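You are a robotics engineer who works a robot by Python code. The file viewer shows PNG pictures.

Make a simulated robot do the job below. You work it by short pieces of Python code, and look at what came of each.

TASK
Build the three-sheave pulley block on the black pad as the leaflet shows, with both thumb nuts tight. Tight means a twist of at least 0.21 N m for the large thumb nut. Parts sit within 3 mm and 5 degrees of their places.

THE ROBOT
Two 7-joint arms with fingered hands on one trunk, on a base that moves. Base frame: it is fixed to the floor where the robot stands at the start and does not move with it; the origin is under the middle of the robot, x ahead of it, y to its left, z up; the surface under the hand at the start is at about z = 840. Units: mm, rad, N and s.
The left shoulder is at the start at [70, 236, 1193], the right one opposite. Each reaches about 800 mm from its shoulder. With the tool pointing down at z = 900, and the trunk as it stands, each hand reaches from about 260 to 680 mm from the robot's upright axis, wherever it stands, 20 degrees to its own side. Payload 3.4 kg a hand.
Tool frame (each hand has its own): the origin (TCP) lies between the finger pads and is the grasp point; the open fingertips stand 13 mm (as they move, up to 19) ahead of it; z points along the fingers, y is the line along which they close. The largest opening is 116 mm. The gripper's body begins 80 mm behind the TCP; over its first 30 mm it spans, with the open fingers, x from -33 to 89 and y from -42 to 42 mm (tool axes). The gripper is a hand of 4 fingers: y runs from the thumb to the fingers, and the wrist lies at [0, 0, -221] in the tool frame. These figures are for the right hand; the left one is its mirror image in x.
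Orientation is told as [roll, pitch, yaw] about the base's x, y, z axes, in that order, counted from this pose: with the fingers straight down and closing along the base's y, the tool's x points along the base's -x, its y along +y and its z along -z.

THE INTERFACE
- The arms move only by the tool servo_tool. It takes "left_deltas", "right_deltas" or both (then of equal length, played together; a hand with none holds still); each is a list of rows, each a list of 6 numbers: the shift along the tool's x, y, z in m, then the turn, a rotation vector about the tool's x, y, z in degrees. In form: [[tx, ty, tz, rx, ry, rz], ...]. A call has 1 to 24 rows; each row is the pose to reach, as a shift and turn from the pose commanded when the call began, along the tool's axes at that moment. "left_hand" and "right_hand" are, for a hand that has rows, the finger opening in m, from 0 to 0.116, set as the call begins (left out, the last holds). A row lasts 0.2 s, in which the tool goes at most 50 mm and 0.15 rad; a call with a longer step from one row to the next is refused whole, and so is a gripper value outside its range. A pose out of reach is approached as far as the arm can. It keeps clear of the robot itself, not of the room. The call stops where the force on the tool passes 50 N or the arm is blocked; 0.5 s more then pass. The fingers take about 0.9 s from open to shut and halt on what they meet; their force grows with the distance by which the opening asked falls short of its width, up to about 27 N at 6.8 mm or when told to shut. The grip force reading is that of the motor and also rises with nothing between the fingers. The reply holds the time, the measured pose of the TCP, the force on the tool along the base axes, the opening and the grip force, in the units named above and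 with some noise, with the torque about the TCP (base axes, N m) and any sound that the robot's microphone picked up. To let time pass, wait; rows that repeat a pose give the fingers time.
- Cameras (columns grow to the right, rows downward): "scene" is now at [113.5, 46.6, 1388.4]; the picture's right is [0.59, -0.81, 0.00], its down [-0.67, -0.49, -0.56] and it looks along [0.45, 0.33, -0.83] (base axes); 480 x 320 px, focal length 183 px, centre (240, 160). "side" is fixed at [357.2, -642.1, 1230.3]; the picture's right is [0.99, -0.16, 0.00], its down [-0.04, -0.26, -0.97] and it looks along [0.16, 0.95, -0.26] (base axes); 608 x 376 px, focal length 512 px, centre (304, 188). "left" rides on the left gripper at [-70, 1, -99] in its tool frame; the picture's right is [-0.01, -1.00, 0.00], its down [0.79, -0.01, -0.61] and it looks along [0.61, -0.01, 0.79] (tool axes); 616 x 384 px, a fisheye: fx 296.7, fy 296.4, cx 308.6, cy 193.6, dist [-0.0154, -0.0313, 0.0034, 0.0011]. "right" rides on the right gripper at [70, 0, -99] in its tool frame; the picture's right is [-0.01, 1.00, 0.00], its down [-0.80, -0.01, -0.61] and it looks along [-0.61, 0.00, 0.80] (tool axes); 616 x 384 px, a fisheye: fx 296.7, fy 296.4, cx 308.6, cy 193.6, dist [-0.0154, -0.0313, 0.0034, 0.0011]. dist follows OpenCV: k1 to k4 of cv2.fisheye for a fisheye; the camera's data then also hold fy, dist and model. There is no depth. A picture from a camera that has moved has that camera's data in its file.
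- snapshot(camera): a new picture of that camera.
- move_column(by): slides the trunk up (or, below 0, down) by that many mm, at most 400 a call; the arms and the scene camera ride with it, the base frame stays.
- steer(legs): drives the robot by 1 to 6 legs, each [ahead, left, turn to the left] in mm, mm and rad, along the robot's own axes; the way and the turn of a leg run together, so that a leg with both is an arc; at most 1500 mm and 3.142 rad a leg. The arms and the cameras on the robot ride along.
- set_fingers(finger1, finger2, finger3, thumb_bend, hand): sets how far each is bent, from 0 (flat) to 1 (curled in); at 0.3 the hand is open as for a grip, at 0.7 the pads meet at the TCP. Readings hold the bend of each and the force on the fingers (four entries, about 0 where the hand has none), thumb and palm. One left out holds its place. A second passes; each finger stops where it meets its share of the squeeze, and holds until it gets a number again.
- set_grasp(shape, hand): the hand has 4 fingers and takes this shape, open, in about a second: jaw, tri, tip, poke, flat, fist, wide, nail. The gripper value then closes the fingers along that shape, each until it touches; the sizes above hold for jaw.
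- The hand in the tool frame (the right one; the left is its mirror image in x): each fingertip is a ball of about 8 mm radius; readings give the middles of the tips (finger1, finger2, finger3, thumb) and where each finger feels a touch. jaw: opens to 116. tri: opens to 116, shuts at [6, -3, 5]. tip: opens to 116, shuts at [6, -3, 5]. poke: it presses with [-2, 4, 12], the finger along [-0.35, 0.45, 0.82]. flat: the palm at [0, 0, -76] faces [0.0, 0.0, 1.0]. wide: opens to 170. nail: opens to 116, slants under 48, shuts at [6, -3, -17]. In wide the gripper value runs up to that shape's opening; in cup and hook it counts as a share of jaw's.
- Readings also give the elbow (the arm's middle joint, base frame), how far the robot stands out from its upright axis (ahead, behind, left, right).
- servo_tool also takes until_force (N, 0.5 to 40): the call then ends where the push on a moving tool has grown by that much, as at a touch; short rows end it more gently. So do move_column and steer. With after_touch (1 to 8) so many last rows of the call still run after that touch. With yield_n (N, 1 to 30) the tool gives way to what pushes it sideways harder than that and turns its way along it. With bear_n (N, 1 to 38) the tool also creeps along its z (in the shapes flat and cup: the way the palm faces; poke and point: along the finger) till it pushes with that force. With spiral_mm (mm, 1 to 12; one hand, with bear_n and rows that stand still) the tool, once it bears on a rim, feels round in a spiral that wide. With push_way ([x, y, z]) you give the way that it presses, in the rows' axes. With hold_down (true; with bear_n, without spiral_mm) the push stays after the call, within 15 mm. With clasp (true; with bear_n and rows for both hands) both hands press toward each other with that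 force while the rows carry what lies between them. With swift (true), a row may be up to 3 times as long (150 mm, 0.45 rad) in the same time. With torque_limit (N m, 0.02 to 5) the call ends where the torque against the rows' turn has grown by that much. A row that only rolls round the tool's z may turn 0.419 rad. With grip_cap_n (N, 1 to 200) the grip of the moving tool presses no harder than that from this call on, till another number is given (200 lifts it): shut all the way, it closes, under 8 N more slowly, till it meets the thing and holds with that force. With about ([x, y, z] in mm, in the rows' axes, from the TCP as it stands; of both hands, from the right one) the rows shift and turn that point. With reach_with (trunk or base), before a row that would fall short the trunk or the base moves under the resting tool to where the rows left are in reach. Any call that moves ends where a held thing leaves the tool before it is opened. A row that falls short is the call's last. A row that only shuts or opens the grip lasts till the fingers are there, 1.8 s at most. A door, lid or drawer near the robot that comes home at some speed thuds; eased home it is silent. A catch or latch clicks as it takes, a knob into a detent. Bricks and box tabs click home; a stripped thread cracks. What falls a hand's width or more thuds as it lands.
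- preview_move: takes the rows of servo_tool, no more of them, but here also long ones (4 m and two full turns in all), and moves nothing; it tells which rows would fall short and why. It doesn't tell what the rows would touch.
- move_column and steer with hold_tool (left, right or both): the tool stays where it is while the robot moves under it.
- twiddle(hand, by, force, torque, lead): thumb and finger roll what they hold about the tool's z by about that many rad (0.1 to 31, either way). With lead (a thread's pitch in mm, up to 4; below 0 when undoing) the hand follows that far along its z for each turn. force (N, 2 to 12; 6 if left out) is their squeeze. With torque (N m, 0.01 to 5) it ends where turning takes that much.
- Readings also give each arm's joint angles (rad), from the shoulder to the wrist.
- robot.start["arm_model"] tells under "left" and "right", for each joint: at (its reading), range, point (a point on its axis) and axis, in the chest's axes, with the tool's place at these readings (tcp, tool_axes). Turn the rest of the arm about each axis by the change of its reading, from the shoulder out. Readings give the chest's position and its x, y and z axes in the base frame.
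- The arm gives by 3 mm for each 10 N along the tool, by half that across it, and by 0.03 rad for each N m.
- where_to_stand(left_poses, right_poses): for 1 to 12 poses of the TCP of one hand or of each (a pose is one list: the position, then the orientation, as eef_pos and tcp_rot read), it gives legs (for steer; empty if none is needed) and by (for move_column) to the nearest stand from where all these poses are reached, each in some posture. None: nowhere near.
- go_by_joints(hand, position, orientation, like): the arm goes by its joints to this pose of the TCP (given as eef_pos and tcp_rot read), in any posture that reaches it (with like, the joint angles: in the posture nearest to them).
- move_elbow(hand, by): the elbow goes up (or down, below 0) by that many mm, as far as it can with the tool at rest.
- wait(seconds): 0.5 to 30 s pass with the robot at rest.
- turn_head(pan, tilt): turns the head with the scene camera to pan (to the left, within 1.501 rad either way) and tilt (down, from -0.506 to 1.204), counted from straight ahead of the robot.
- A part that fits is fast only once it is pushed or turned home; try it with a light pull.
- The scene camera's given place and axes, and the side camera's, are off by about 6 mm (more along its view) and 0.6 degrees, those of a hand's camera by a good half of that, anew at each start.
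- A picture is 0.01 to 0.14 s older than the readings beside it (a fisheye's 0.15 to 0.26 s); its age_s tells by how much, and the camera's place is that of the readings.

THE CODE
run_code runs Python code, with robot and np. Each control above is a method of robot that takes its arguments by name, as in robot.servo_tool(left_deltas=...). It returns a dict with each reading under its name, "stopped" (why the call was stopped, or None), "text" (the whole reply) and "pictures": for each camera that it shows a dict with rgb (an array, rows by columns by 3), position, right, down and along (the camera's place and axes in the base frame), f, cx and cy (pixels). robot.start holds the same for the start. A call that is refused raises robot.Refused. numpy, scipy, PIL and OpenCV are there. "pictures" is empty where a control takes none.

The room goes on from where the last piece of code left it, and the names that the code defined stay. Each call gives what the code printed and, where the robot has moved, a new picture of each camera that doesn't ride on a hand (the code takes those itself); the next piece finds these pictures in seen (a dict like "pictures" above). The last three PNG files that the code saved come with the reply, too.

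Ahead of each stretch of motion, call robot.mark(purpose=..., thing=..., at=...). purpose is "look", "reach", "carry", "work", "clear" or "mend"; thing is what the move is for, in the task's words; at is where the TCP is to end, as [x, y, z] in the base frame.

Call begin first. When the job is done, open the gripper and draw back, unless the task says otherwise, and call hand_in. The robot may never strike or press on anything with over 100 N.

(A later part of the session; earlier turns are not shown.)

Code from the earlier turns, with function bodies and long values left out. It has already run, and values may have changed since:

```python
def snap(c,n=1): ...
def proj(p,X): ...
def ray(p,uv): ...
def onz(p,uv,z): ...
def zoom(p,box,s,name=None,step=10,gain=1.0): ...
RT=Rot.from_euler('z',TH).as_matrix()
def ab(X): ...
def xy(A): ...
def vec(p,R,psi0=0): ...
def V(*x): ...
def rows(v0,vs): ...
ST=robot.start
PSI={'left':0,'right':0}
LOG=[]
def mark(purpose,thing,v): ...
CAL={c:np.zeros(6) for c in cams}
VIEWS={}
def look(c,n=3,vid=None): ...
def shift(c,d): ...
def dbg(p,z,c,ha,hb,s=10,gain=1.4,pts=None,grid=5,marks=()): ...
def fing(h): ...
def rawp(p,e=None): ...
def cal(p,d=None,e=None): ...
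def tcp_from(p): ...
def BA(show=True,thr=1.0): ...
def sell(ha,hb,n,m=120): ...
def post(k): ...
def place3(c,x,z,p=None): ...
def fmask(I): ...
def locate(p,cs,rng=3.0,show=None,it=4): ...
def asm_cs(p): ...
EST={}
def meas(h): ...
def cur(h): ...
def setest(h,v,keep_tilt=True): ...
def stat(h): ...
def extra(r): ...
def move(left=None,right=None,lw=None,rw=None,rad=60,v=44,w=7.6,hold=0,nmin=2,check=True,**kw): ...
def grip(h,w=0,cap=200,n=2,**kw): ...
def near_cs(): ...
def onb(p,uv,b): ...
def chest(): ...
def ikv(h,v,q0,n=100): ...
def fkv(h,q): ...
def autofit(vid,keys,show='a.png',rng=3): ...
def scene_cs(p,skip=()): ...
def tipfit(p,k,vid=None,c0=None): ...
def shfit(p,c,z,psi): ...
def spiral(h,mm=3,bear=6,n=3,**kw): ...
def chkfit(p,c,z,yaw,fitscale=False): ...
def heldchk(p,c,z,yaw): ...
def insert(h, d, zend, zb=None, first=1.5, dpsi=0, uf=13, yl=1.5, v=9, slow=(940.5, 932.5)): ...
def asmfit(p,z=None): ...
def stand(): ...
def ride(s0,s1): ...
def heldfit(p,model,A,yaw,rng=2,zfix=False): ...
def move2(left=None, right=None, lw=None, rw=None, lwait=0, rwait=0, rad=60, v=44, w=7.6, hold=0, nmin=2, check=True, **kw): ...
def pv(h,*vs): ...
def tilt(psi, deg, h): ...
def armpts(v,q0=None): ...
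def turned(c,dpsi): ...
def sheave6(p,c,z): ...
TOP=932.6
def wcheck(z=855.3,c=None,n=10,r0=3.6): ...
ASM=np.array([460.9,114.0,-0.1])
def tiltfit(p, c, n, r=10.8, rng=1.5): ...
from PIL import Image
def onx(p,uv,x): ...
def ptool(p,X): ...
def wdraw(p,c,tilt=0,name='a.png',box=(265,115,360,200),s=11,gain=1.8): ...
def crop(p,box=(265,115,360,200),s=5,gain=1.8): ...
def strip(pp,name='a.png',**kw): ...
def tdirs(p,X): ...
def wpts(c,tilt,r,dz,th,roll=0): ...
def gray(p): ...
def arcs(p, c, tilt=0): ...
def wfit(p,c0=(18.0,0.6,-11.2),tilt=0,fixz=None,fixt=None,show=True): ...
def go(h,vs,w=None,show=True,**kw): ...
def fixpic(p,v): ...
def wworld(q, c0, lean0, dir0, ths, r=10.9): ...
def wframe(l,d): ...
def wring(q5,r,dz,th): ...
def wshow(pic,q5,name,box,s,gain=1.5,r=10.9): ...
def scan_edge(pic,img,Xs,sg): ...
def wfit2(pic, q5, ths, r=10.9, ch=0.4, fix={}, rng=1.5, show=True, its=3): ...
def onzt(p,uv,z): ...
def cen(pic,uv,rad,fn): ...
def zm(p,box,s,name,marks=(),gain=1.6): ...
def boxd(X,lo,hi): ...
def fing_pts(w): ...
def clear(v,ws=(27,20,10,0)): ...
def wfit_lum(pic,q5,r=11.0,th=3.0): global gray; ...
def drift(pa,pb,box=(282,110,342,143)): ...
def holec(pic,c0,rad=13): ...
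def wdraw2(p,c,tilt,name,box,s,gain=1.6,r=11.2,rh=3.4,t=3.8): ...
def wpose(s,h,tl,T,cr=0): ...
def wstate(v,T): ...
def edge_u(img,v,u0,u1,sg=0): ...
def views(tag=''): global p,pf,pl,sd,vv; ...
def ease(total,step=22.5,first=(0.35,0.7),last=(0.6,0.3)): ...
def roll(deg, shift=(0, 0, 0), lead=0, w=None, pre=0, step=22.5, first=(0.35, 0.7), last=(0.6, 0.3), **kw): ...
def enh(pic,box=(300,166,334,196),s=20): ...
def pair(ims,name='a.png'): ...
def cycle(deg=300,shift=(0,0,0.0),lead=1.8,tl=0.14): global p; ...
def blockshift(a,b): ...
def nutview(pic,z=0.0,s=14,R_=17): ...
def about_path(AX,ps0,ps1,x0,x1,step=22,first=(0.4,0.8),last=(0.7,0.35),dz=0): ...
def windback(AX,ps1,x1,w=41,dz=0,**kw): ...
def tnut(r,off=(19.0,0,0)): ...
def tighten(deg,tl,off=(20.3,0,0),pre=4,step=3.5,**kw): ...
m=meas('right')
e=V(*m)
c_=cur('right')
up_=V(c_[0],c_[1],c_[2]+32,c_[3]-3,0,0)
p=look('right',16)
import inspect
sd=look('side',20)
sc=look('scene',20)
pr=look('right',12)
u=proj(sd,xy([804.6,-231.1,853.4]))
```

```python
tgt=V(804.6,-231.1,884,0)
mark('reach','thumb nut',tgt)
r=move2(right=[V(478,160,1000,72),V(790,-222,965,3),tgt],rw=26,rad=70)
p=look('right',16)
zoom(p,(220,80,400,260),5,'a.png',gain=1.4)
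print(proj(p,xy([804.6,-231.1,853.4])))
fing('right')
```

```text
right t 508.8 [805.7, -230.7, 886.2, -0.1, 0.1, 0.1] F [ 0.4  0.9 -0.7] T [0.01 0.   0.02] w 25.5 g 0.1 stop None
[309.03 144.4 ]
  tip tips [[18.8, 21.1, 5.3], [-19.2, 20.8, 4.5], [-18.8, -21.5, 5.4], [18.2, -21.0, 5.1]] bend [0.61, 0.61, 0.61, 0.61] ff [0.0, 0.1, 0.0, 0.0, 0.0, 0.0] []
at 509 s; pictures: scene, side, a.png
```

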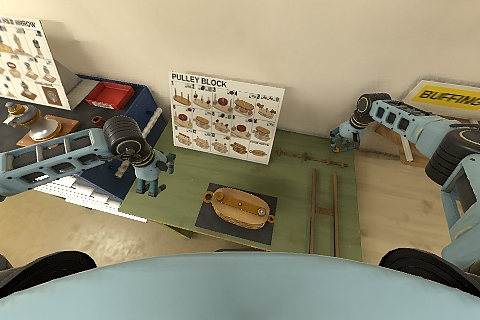

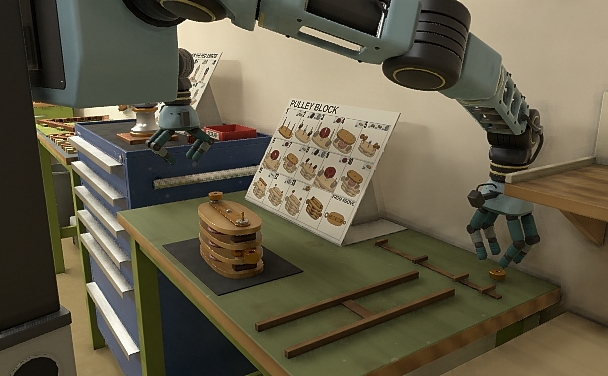

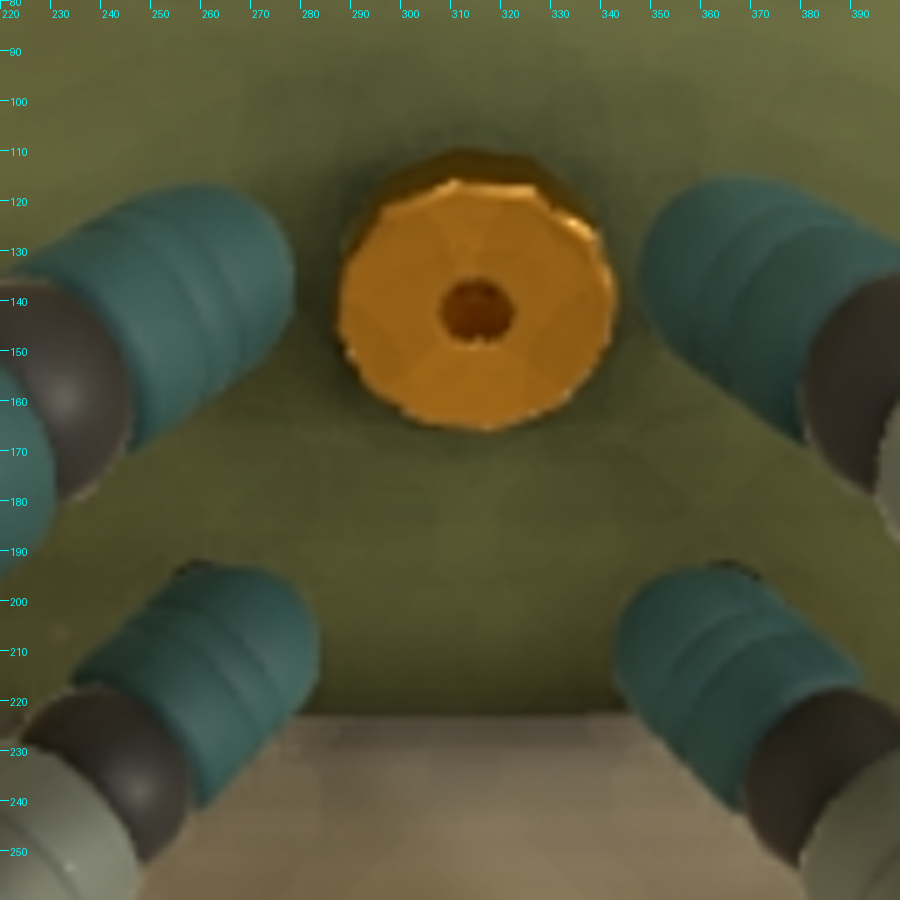

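```python
m=meas('right')
for z in (853.4,):
    print(ab(onz(p,(315.4,142.2),z)), m)
print(onzt(p,(315.4,142.2),m[2]-853.4))
# size check: left/right edges of the top face
for z in (851,853.4,856):
    a1=onz(p,(287.6,142),z); a2=onz(p,(343,140),z); print(z,np.linalg.norm(a1-a2))
sdB=look('side',40); scB=look('scene',40)
zoom(sdB,(190,185,270,285),10,'a.png',gain=1.4)
zoom(scB,(195,175,285,240),12,'b.png',gain=1.2)
print(list(VIEWS.keys()))
```

```text
[ 803.39 -227.93  853.4 ] [ 805.75 -230.7   886.22   -0.06    0.11    0.13]
[ 1.7   2.64 32.82]
851 28.014010095876152
853.4 27.51038744246716
856 26.964796234607356
['left0', 'right0', 'scene0', 'side0', 'left1', 'right1', 'scene1', 'side1', 'right2', 'right3', 'right4', 'right5', 'right6', 'left2', 'left3', 'right7', 'right8', 'right9']
at 509 s; pictures: a.png, b.png
```

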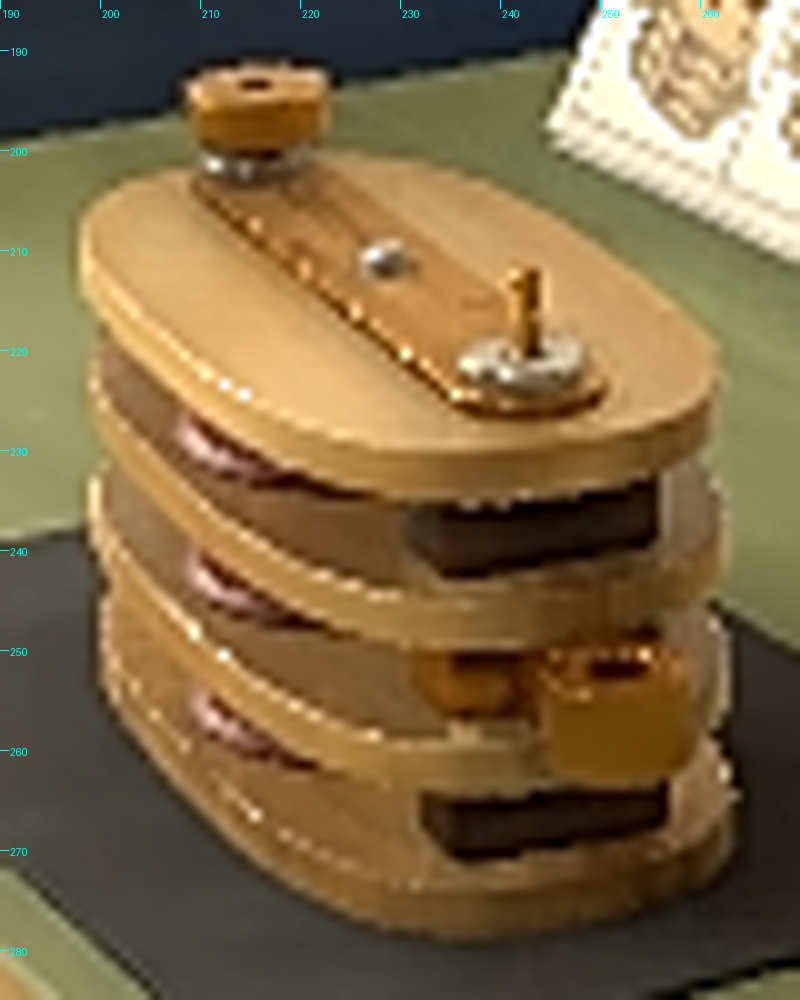

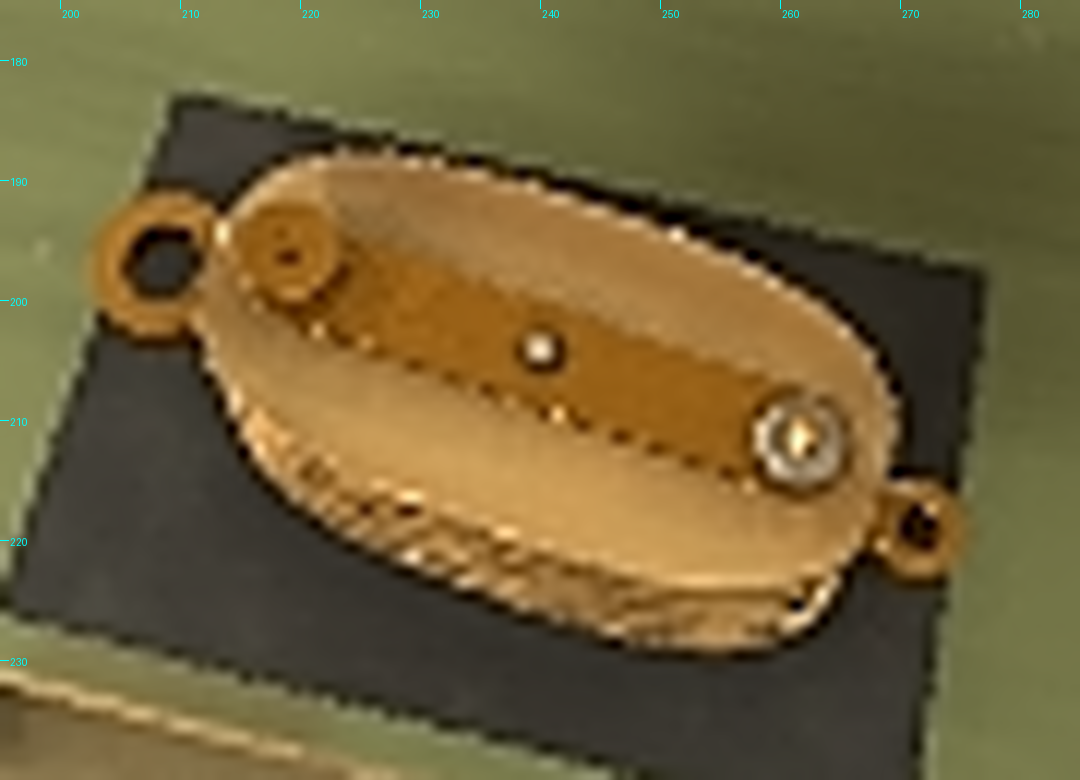

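```python
c0=cur('right'); tgt=c0+V(-1.7,1.5,-31.0)
mark('reach','thumb nut',tgt)
vs=[c0+(tgt-c0)*np.array([fx,fx,f,1,1,1]) for fx,f in ((0.5,0.22),(0.9,0.55),(1,0.82),(1,0.95),(1,1))]
r=go('right',vs)
p=look('right',16)
zoom(p,(240,110,390,250),6,'a.png',gain=1.4)
fing('right')
```

```text
right t 510.4 [801.8, -229.7, 854.4, -0.0, 0.2, 0.0] F [-1.5  0.1  4.1] T [-0.01  0.04 -0.01] w 25.6 g 0.1 stop None
  tip tips [[18.8, 21.1, 5.3], [-19.2, 20.8, 4.5], [-18.8, -21.5, 5.4], [18.2, -21.0, 5.1]] bend [0.61, 0.61, 0.61, 0.61] ff [1.8, 0.0, 2.2, 0.0, 0.5, 0.0] [('right_touch', [[19.1, 23.6, 13.3], None, [-18.4, -22.9, 13.7], [22.4, -23.1, 13.9]])]
at 510 s; pictures: scene, side, a.png
```

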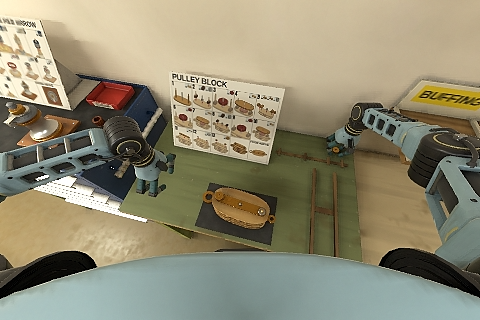

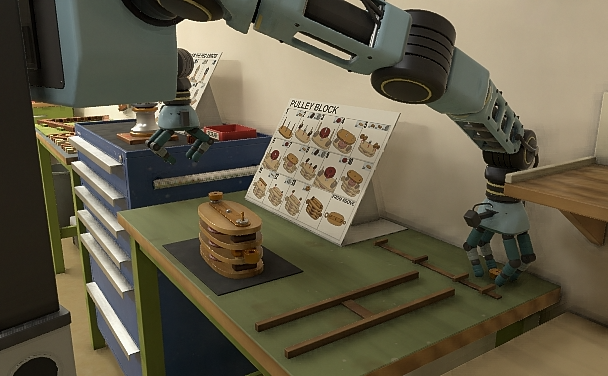

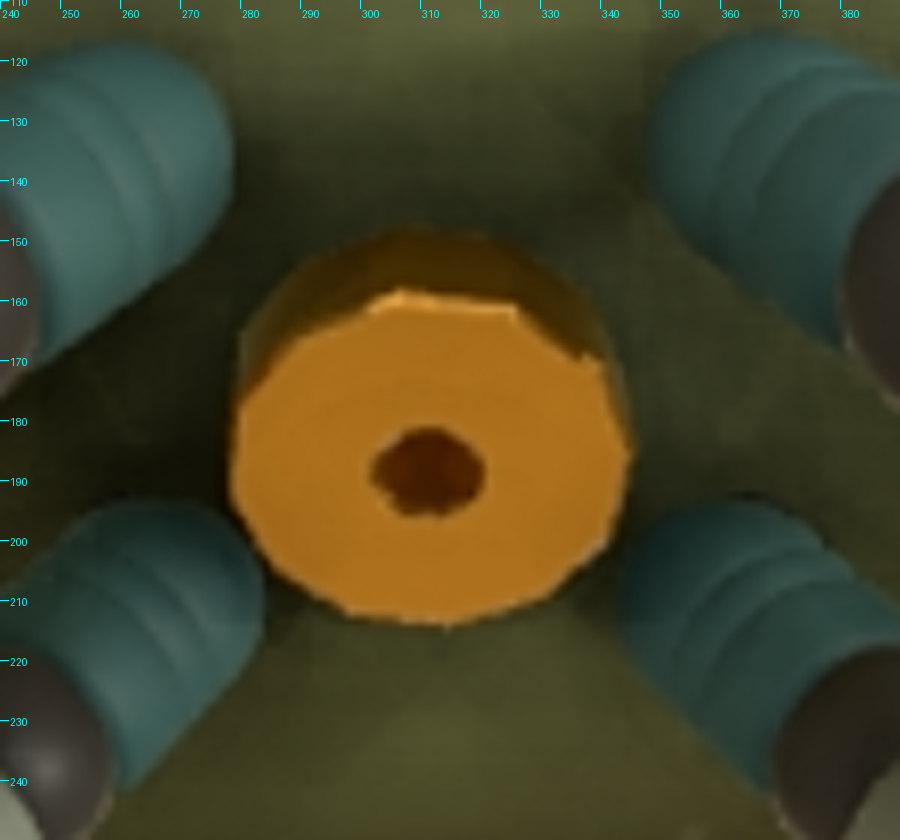

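```python
print(onzt(p,(311.3,188.5),1.0))
c0=cur('right'); tgt=c0+V(2.4,0,1.3)
mark('reach','thumb nut',tgt)
r=go('right',[tgt,tgt,tgt,tgt,tgt,tgt],w=0,grip_cap_n=200)
fing('right')
p=look('right',16)
zoom(p,(240,110,390,250),6,'a.png',gain=1.4)
```

```text
[-3.56  0.36  1.  ]
right t 512.2 [805.9, -230.7, 853.7, -0.1, 0.1, 0.1] F [ 0.1 -0.1  3.6] T [ 0.02  0.05 -0.01] w 0.0 g 27.0 stop None
  tip tips [[19.0, 3.5, 4.3], [-18.9, 3.8, 2.9], [-19.2, -2.0, 4.5], [20.0, -1.4, 2.7]] bend [0.72, 0.72, 0.73, 0.7] ff [0.0, 0.0, 0.0, 0.1, 0.0, 0.1] []
at 512 s; pictures: scene, side, a.png
```

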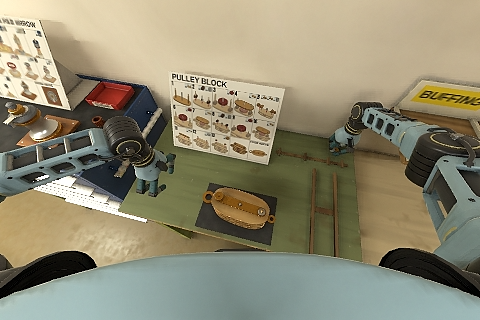

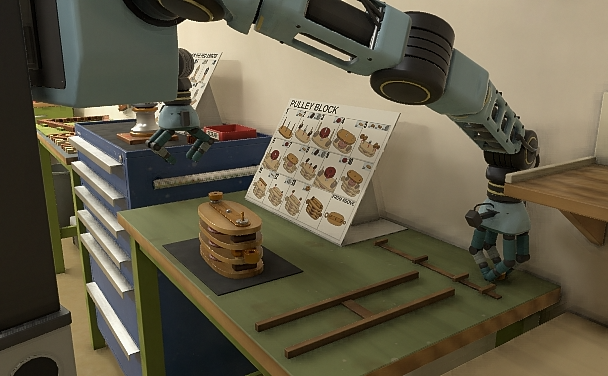

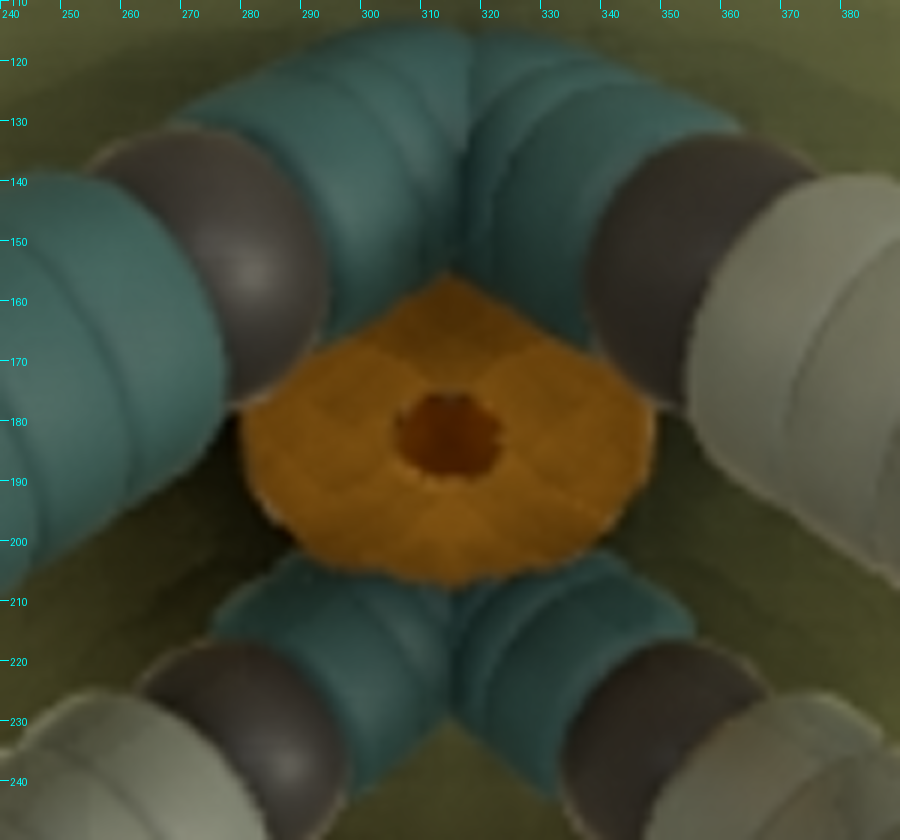

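```python
for i,l in enumerate(LOG):
    if l.get('clock',0)>425 and 'right_eef_pos' in l and i<len(LOG) and l['clock']<462:
        print(i,l['clock'],ab(l['right_eef_pos']).round(1),l['right_width'],l['right_grip_force'],l['right_fingertips'],l['right_finger forces'],np.round(ab(l['right_ft_force']),1))
print(onzt(p,(314.7,182.3),0.4))
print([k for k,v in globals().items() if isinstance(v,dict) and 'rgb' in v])
```

```text
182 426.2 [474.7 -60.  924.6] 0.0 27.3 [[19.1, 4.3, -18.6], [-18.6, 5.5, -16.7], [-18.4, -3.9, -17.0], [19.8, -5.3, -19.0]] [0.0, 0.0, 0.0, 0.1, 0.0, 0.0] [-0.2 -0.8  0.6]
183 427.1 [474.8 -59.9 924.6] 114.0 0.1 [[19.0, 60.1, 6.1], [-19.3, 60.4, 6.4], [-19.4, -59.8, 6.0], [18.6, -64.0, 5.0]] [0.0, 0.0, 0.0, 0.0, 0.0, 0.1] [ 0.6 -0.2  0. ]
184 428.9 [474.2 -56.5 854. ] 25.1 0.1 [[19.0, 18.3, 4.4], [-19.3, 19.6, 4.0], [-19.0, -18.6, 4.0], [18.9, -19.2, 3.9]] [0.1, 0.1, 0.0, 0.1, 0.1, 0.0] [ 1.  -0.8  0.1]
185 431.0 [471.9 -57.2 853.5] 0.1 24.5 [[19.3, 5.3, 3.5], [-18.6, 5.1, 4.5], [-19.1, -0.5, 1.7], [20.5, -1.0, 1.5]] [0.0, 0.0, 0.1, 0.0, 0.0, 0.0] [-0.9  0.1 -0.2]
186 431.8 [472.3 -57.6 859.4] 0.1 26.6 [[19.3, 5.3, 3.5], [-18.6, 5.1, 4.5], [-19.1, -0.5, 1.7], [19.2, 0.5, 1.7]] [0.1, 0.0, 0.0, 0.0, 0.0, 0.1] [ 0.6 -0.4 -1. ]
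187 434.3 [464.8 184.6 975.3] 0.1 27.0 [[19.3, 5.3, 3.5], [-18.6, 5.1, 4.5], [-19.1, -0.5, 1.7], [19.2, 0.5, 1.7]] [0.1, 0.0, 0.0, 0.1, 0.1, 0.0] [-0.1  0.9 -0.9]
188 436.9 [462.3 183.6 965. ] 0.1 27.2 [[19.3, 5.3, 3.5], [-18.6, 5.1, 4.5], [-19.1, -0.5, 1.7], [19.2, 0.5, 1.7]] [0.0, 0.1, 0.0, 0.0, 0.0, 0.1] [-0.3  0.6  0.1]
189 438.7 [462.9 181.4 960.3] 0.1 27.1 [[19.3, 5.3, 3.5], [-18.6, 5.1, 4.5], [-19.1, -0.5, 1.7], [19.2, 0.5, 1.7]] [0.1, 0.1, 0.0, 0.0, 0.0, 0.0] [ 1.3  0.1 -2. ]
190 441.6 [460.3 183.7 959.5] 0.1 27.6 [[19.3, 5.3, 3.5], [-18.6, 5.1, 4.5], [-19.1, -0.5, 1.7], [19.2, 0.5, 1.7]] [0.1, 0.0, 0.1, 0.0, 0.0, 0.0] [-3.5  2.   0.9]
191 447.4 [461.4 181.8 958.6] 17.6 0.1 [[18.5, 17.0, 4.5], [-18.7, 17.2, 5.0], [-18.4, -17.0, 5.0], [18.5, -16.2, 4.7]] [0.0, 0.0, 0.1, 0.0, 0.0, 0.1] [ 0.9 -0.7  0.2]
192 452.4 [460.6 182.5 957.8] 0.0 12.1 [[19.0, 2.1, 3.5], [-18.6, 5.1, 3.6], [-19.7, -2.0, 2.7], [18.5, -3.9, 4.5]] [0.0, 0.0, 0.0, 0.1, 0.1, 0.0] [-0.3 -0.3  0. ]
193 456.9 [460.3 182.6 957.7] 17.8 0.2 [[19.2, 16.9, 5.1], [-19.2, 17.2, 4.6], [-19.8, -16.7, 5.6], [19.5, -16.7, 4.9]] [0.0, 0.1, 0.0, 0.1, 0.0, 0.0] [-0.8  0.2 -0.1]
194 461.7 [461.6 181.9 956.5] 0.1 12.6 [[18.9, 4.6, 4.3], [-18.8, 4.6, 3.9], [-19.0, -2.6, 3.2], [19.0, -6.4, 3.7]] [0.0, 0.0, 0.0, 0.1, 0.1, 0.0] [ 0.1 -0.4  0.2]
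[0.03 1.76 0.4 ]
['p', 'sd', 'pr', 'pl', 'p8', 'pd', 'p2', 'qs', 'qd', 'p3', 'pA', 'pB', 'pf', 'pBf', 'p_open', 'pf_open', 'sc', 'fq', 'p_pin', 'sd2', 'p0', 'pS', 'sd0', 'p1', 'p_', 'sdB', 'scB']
at 512 s; pictures: none, as the robot has not moved
```

```python
c0=cur('right')
mark('carry','thumb nut',V(444,40,976,90))
r=go('right',[c0+V(0,0,dz) for dz in (3,9,17,24)])
p=look('right',16)
zoom(p,(240,110,390,250),6,'a.png',gain=1.4)
for q,uvs in ((sdB,[(242.4,211.6,957.4),(215.6,193.2,954.5),(228.4,210.0,941)]),(scB,[(261.8,211.5,957.4),(218.9,196.2,954.5),(240,204,941)])):
    for u,v,z in uvs: print(q['cam'],ab(onz(cal(q),(u,v),z)).round(1),ab(onz(q,(u,v),z)).round(1))
```

```text
right t 513.7 [804.5, -230.2, 877.8, -0.0, 0.2, 0.1] F [ 0.3  0.1 -0.3] T [-0.01 -0.    0.  ] w 0.0 g 27.8 stop None
side [446.4  39.5 957.4] [447.   36.1 957.4]
side [462.  184.3 954.5] [463.3 182.3 954.5]
side [452.5 108.7 941. ] [453.5 105.8 941. ]
scene [441.   38.8 957.4] [435.7  39.6 957.4]
scene [457.8 179.  954.5] [450.8 178.1 954.5]
scene [452.8 109.2 941. ] [446.6 109.2 941. ]
at 514 s; pictures: scene, side, a.png
```

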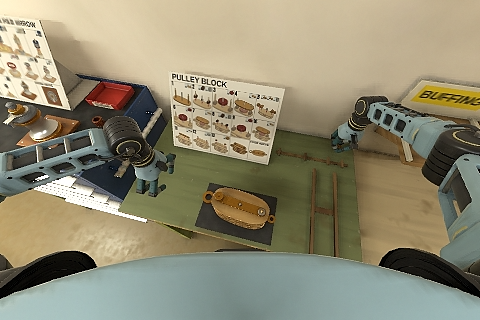

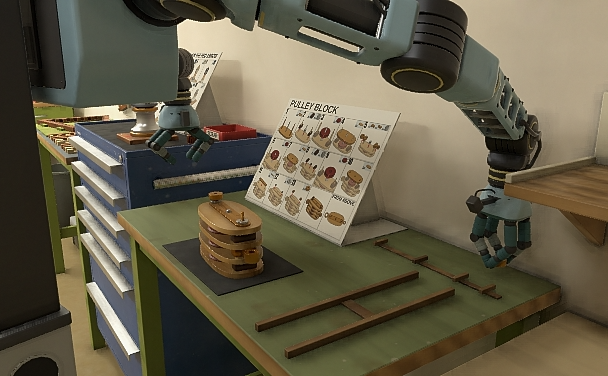

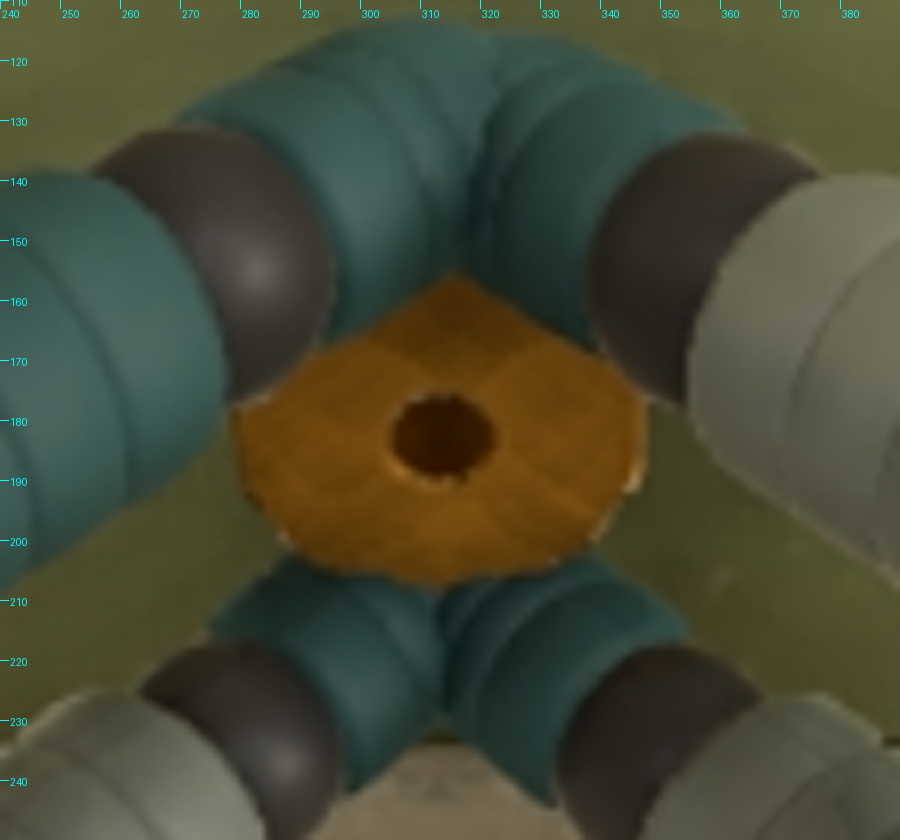

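```python
tgt=V(443.5,39,1032,148)
mark('carry','thumb nut',V(443.5,39,960,148))
r=move2(right=[V(790,-218,965,14),V(480,12,1040,132),tgt],rad=80,w=8.2)
p=look('right',24); pH=p
zoom(p,(0,0,616,384),2,'a.png',gain=1.3,step=50)
zoom(p,(260,60,370,220),6,'b.png',gain=1.4)
print(ST['right_joint angles'],r["right joints allow a turn about the tool's z of"])
```

```text
right t 519.0 [443.0, 37.6, 1031.3, 147.8, 0.2, -0.1] F [-0.5  0.1 -0.9] T [ 0.01 -0.02  0.05] w 0.0 g 27.0 stop None
[1.522, 0.595, -1.785, 2.405, 1.358, -1.442, -2.079] [5.236, -0.873]
at 519 s; pictures: scene, side, a.png, b.png
```

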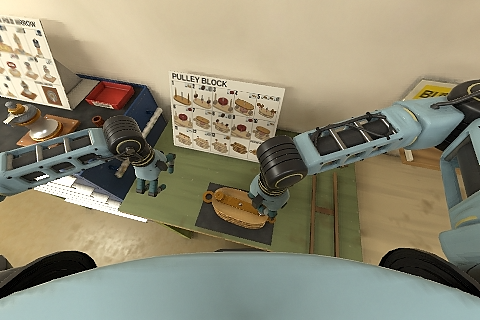

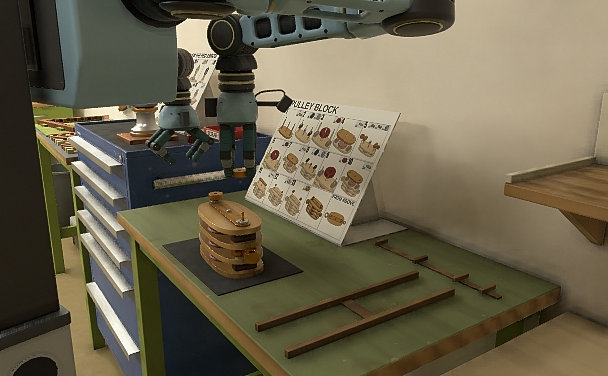

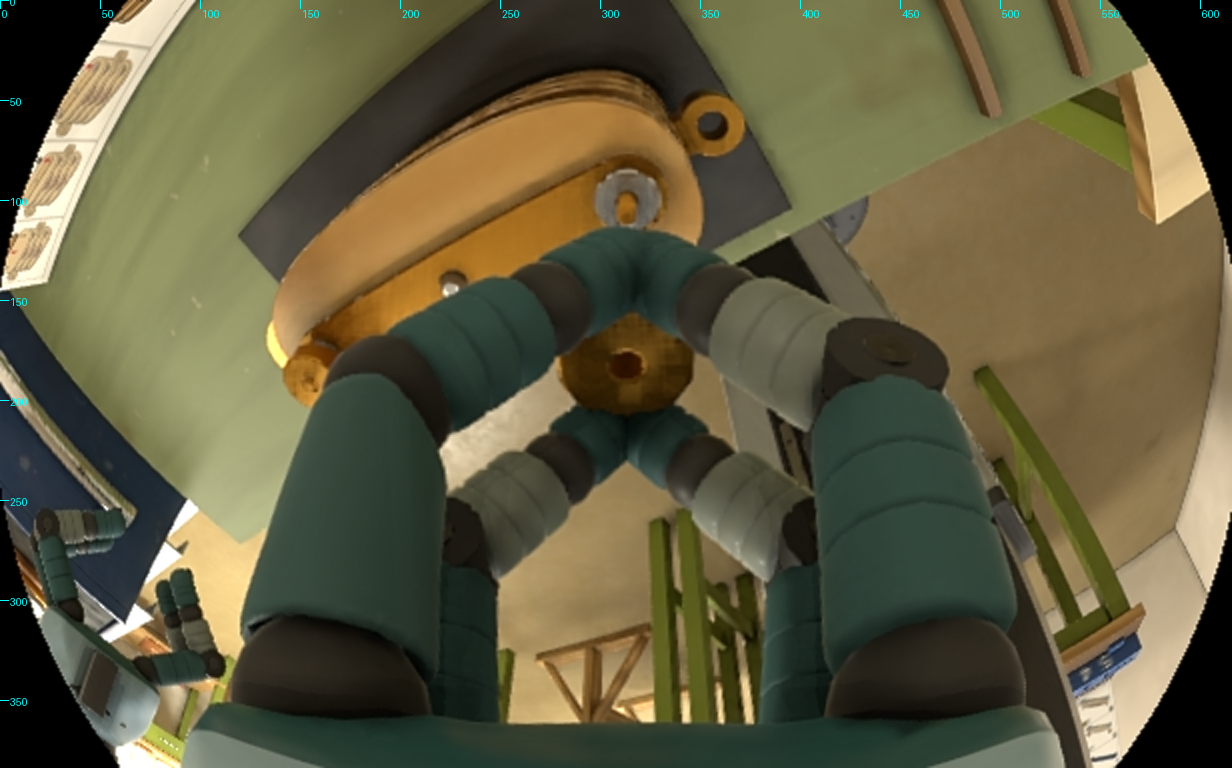

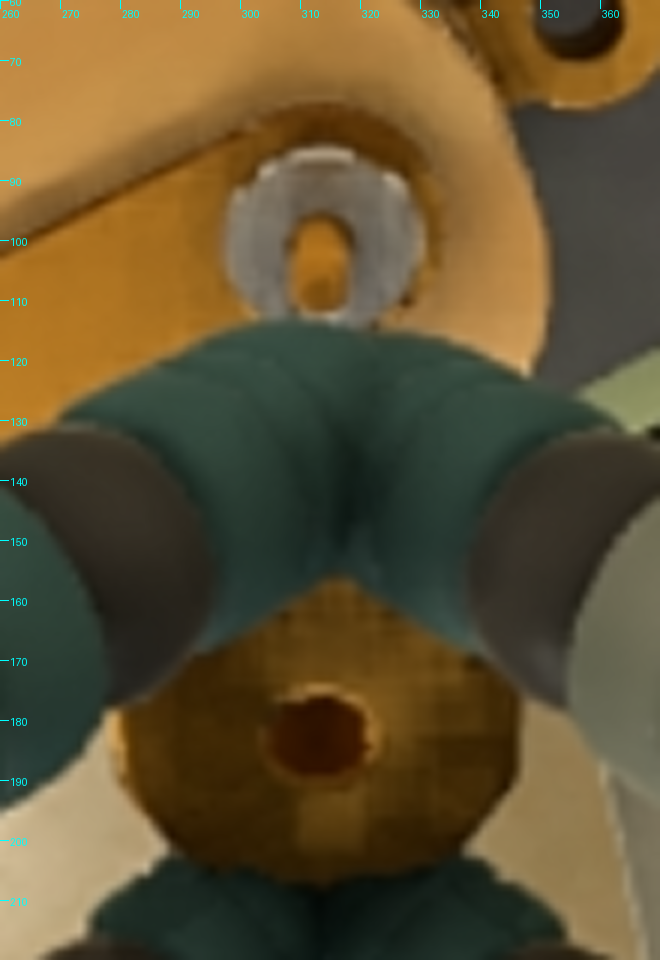

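```python
m=meas('right')
S=ab(onz(p,(313.2,108.3),957.4)); print('stud',S, 'base',ab(onz(p,(313.6,100.2),940.3)))
print('tool: stud',onzt(p,(313.2,108.3),m[2]-957.4),'nut',onzt(p,(313.3,182.3),0.4))
print('left nut',ab(onz(p,(155,188),954.5)),'pin',ab(onz(p,(225.5,143),943.1)))
ASM=np.array([451.5,109.3,-6.5]); 
y=asmfit(p); print(y)
ASM=y.copy()
def studs(y): 
    t=np.radians(y[2]); d=np.array([-np.sin(t),np.cos(t)]); return y[:2]+70.9*d, y[:2]-70.9*d
print(studs(y))
sd=look('side',20); zoom(sd,(220,155,262,230),12,'b.png',gain=1.5)
```

```text
stud [445.75  33.47 957.4 ] base [445.08  33.33 940.3 ]
tool: stud [ 4.29  2.07 73.88] nut [0.03 1.19 0.4 ]
left nut [462.1  175.64 954.5 ] pin [454.11 103.66 943.1 ]
  cheek [452.67 106.92  -6.42] 0.33
[452.67 106.92  -6.42]
(array([460.6 , 177.37]), array([444.74,  36.46]))
at 519 s; pictures: b.png
```

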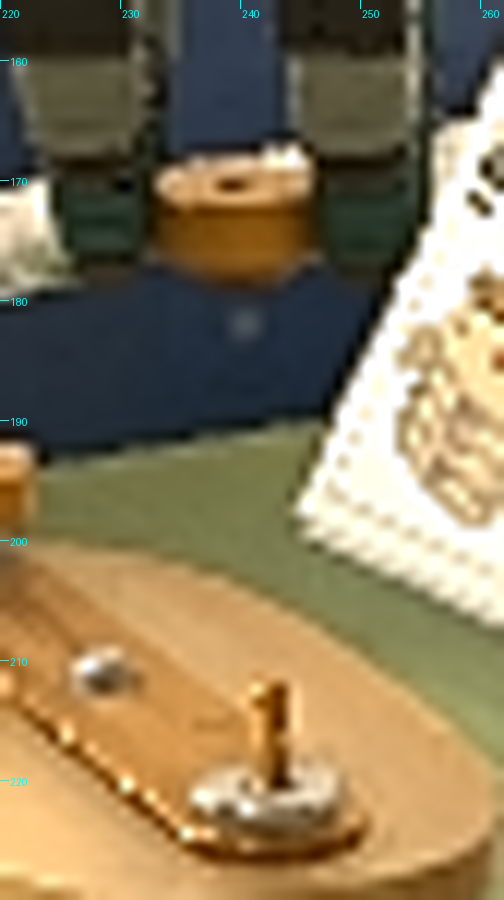

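```python
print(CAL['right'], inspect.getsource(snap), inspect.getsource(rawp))
q=cal(p)
print('cal: stud',ab(onz(q,(313.2,108.3),957.4)), 'base',ab(onz(q,(313.6,100.2),940.3)))
print('tool: stud',onzt(q,(313.2,108.3),m[2]-957.4),'nut',onzt(q,(313.3,182.3),0.4))
print('left nut',ab(onz(q,(155,188),954.5)),'pin',ab(onz(q,(225.5,143),943.1)))
print(vec(*tcp_from(p),148), m)
# side: nut top centre vs stud
qs=cal(sd)
for nm,uv in (('nut',(239.4,170.2)),('stud',(242.5,212.0)),('studbase',(243.1,220))):
    d=ab(ray(qs,uv)); o=ab(qs['position']); 
    for b in (38,):
        print(nm,(o+d*(b-o[1])/d[1]).round(2))
dbg(p,TOP,ASM[:2]-np.array([0,40]),55,70,s=7).save('a.png')
```

```text
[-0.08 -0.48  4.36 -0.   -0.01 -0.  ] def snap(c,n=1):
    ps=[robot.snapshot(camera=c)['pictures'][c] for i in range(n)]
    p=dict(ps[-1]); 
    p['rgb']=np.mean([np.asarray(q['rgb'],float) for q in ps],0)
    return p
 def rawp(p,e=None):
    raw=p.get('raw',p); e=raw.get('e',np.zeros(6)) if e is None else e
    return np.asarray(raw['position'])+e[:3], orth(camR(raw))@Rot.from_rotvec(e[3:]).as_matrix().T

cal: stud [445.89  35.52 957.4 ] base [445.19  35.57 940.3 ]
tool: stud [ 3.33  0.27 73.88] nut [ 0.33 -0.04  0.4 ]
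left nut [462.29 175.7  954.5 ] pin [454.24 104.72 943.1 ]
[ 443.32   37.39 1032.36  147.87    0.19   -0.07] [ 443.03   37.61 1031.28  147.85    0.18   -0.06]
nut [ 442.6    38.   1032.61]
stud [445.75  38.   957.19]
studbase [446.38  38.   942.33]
at 519 s; pictures: a.png
```

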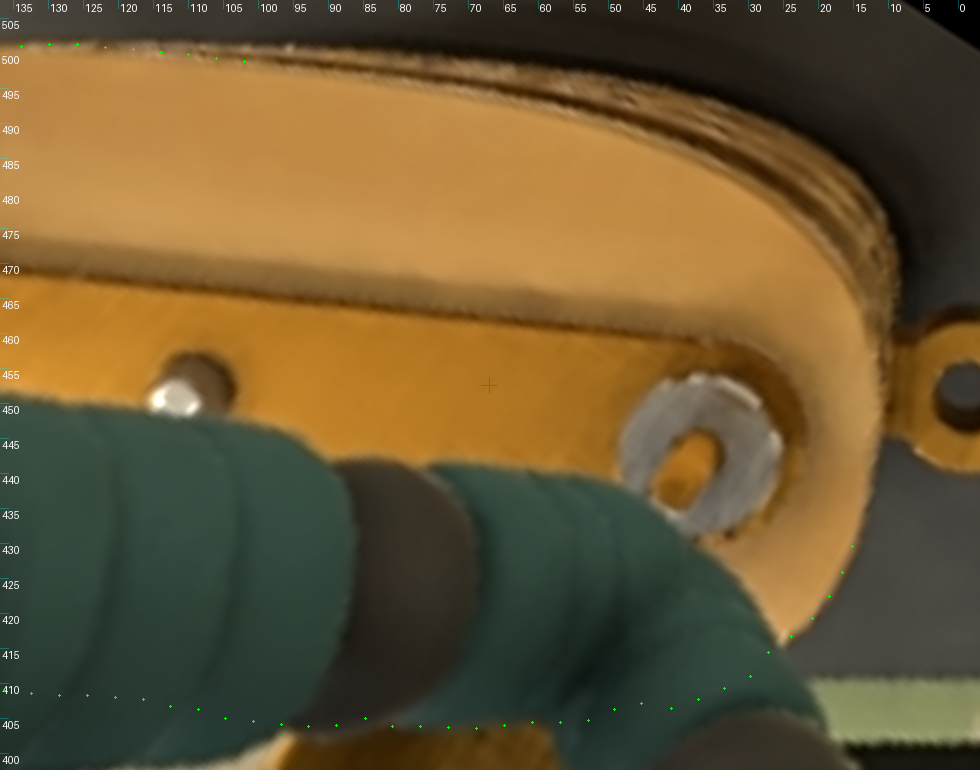

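```python
STUD=np.array([445.85,35.55,957.4])
c0=cur('right'); d=V(2.7,-1.7,974.5-1031.5); tgt=c0+d
mark('carry','thumb nut',V(446,36,960,148))
vs=[c0+d*np.array([fx,fx,f,1,1,1]) for fx,f in ((0.4,0.15),(0.8,0.42),(1,0.7),(1,0.88),(1,0.97),(1,1))]
r=go('right',vs)
p=look('right',24); sd=look('side',30)
zoom(sd,(222,180,262,230),18,'b.png',gain=1.5)
print(vec(*tcp_from(p),148))
A_=dbg(pH,TOP,np.array([452,60]),55,70,s=5,pts=[]); B_=dbg(p,TOP,np.array([452,60]),55,70,s=5,pts=[])
o=Image.new('RGB',(A_.width*2,A_.height)); o.paste(A_,(0,0)); o.paste(B_,(A_.width,0)); o.save('a.png')
```

```text
right t 520.5 [444.7, 36.4, 972.0, 147.8, 0.1, -0.1] F [ 0.   0.  -0.2] T [ 0.02 -0.01 -0.02] w 0.0 g 27.0 stop None
[444.36  36.24 972.19 147.78   0.07  -0.21]
at 520 s; pictures: scene, side, b.png, a.png
```

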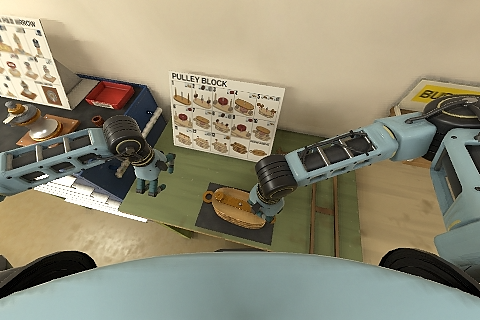

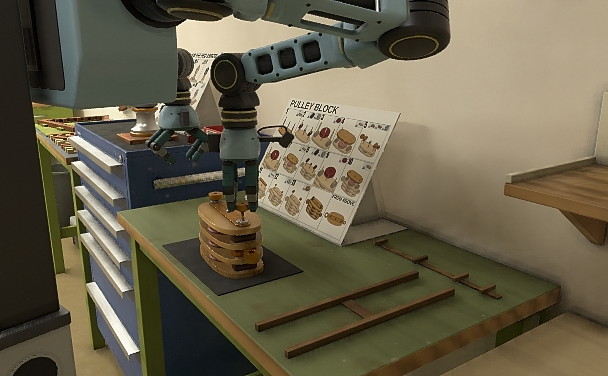

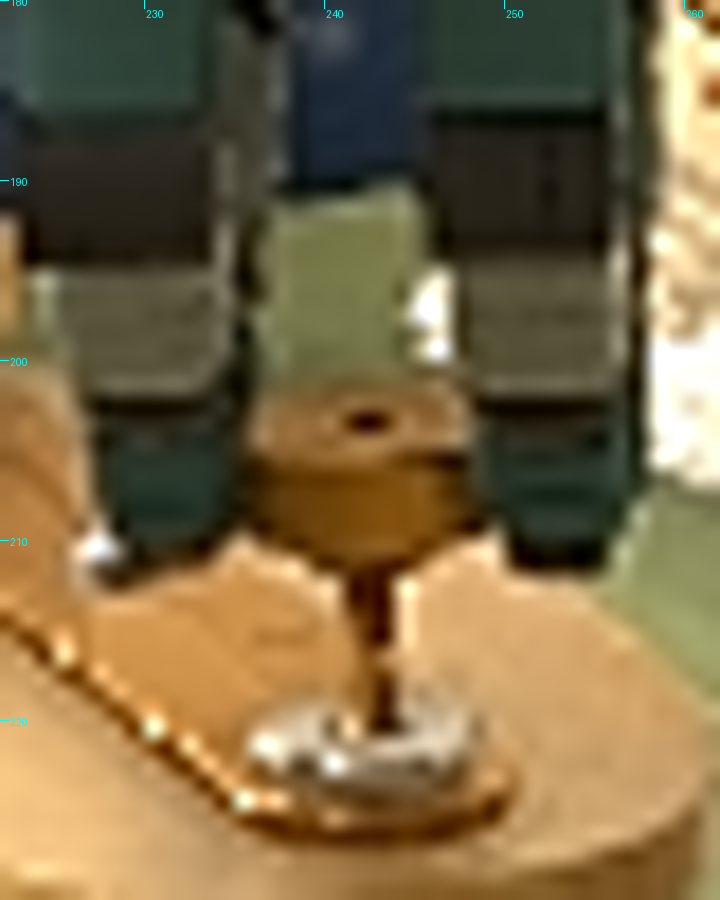

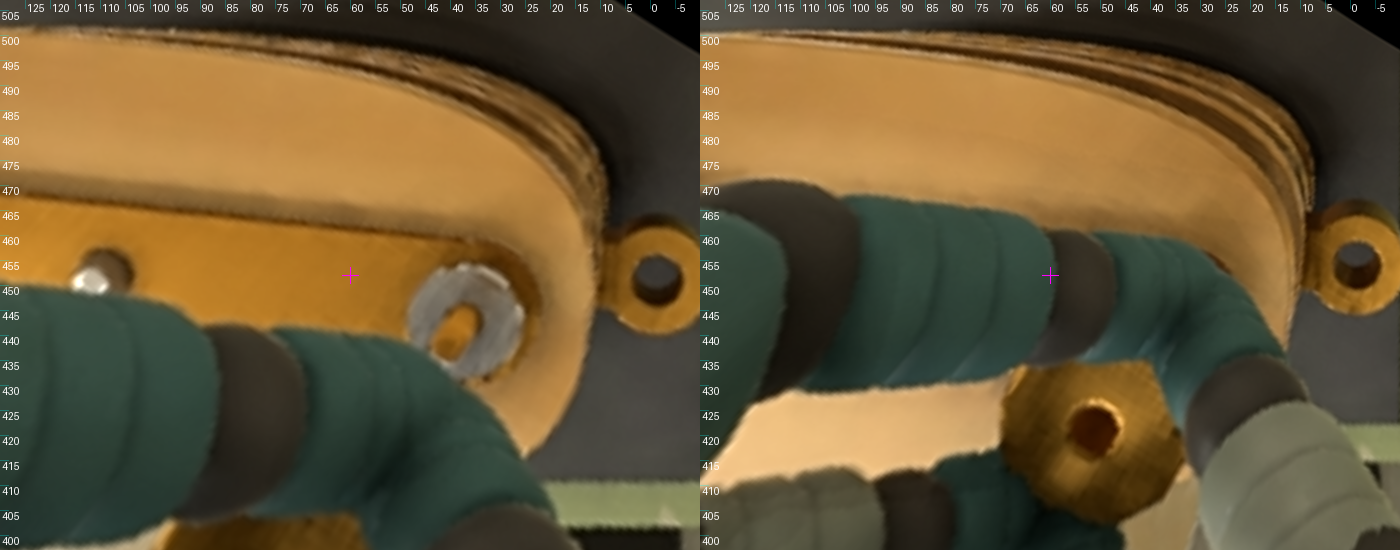

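```python
c0=cur('right')
vs=[c0+V(0.6,-0.5,-dz) for dz in np.arange(1,14.1,1.0)]
r=go('right',vs,until_force=1.8)
m=meas('right')
if r['stopped']: EST['right']=m.copy(); EST['right'][4:]=0
p=look('right',24); sd=look('side',30)
zoom(sd,(222,180,262,230),18,'b.png',gain=1.5)
zoom(p,(240,110,390,250),6,'a.png',gain=1.4)
print(vec(*tcp_from(p),148), cur('right'))
```

```text
STOPPED stopped in row 5 (right hand): the force on the tool changed by as much as was asked; the commanded pose now lies on the row's line, as far along as the tool got
right t 522.0 [446.6, 36.1, 971.5, 147.8, 0.2, -0.1] F [ 0.5 -0.2 -0.9] T [ 0.   -0.01  0.02] w 0.0 g 27.1 stop stopped in row 5 (right hand): the force on the tool changed by as much as was asked; the commanded pose now lies on the row's line, as far along as the tool got
["stopped in row 5 (right hand): the force on the tool changed by as much as was asked; the commanded pose now lies on the row's line, as far along as the tool got"]
[446.97  36.14 970.9  147.8    0.13  -0.09] [446.58  36.07 971.5  147.81   0.     0.  ]
at 522 s; pictures: scene, side, b.png, a.png
```

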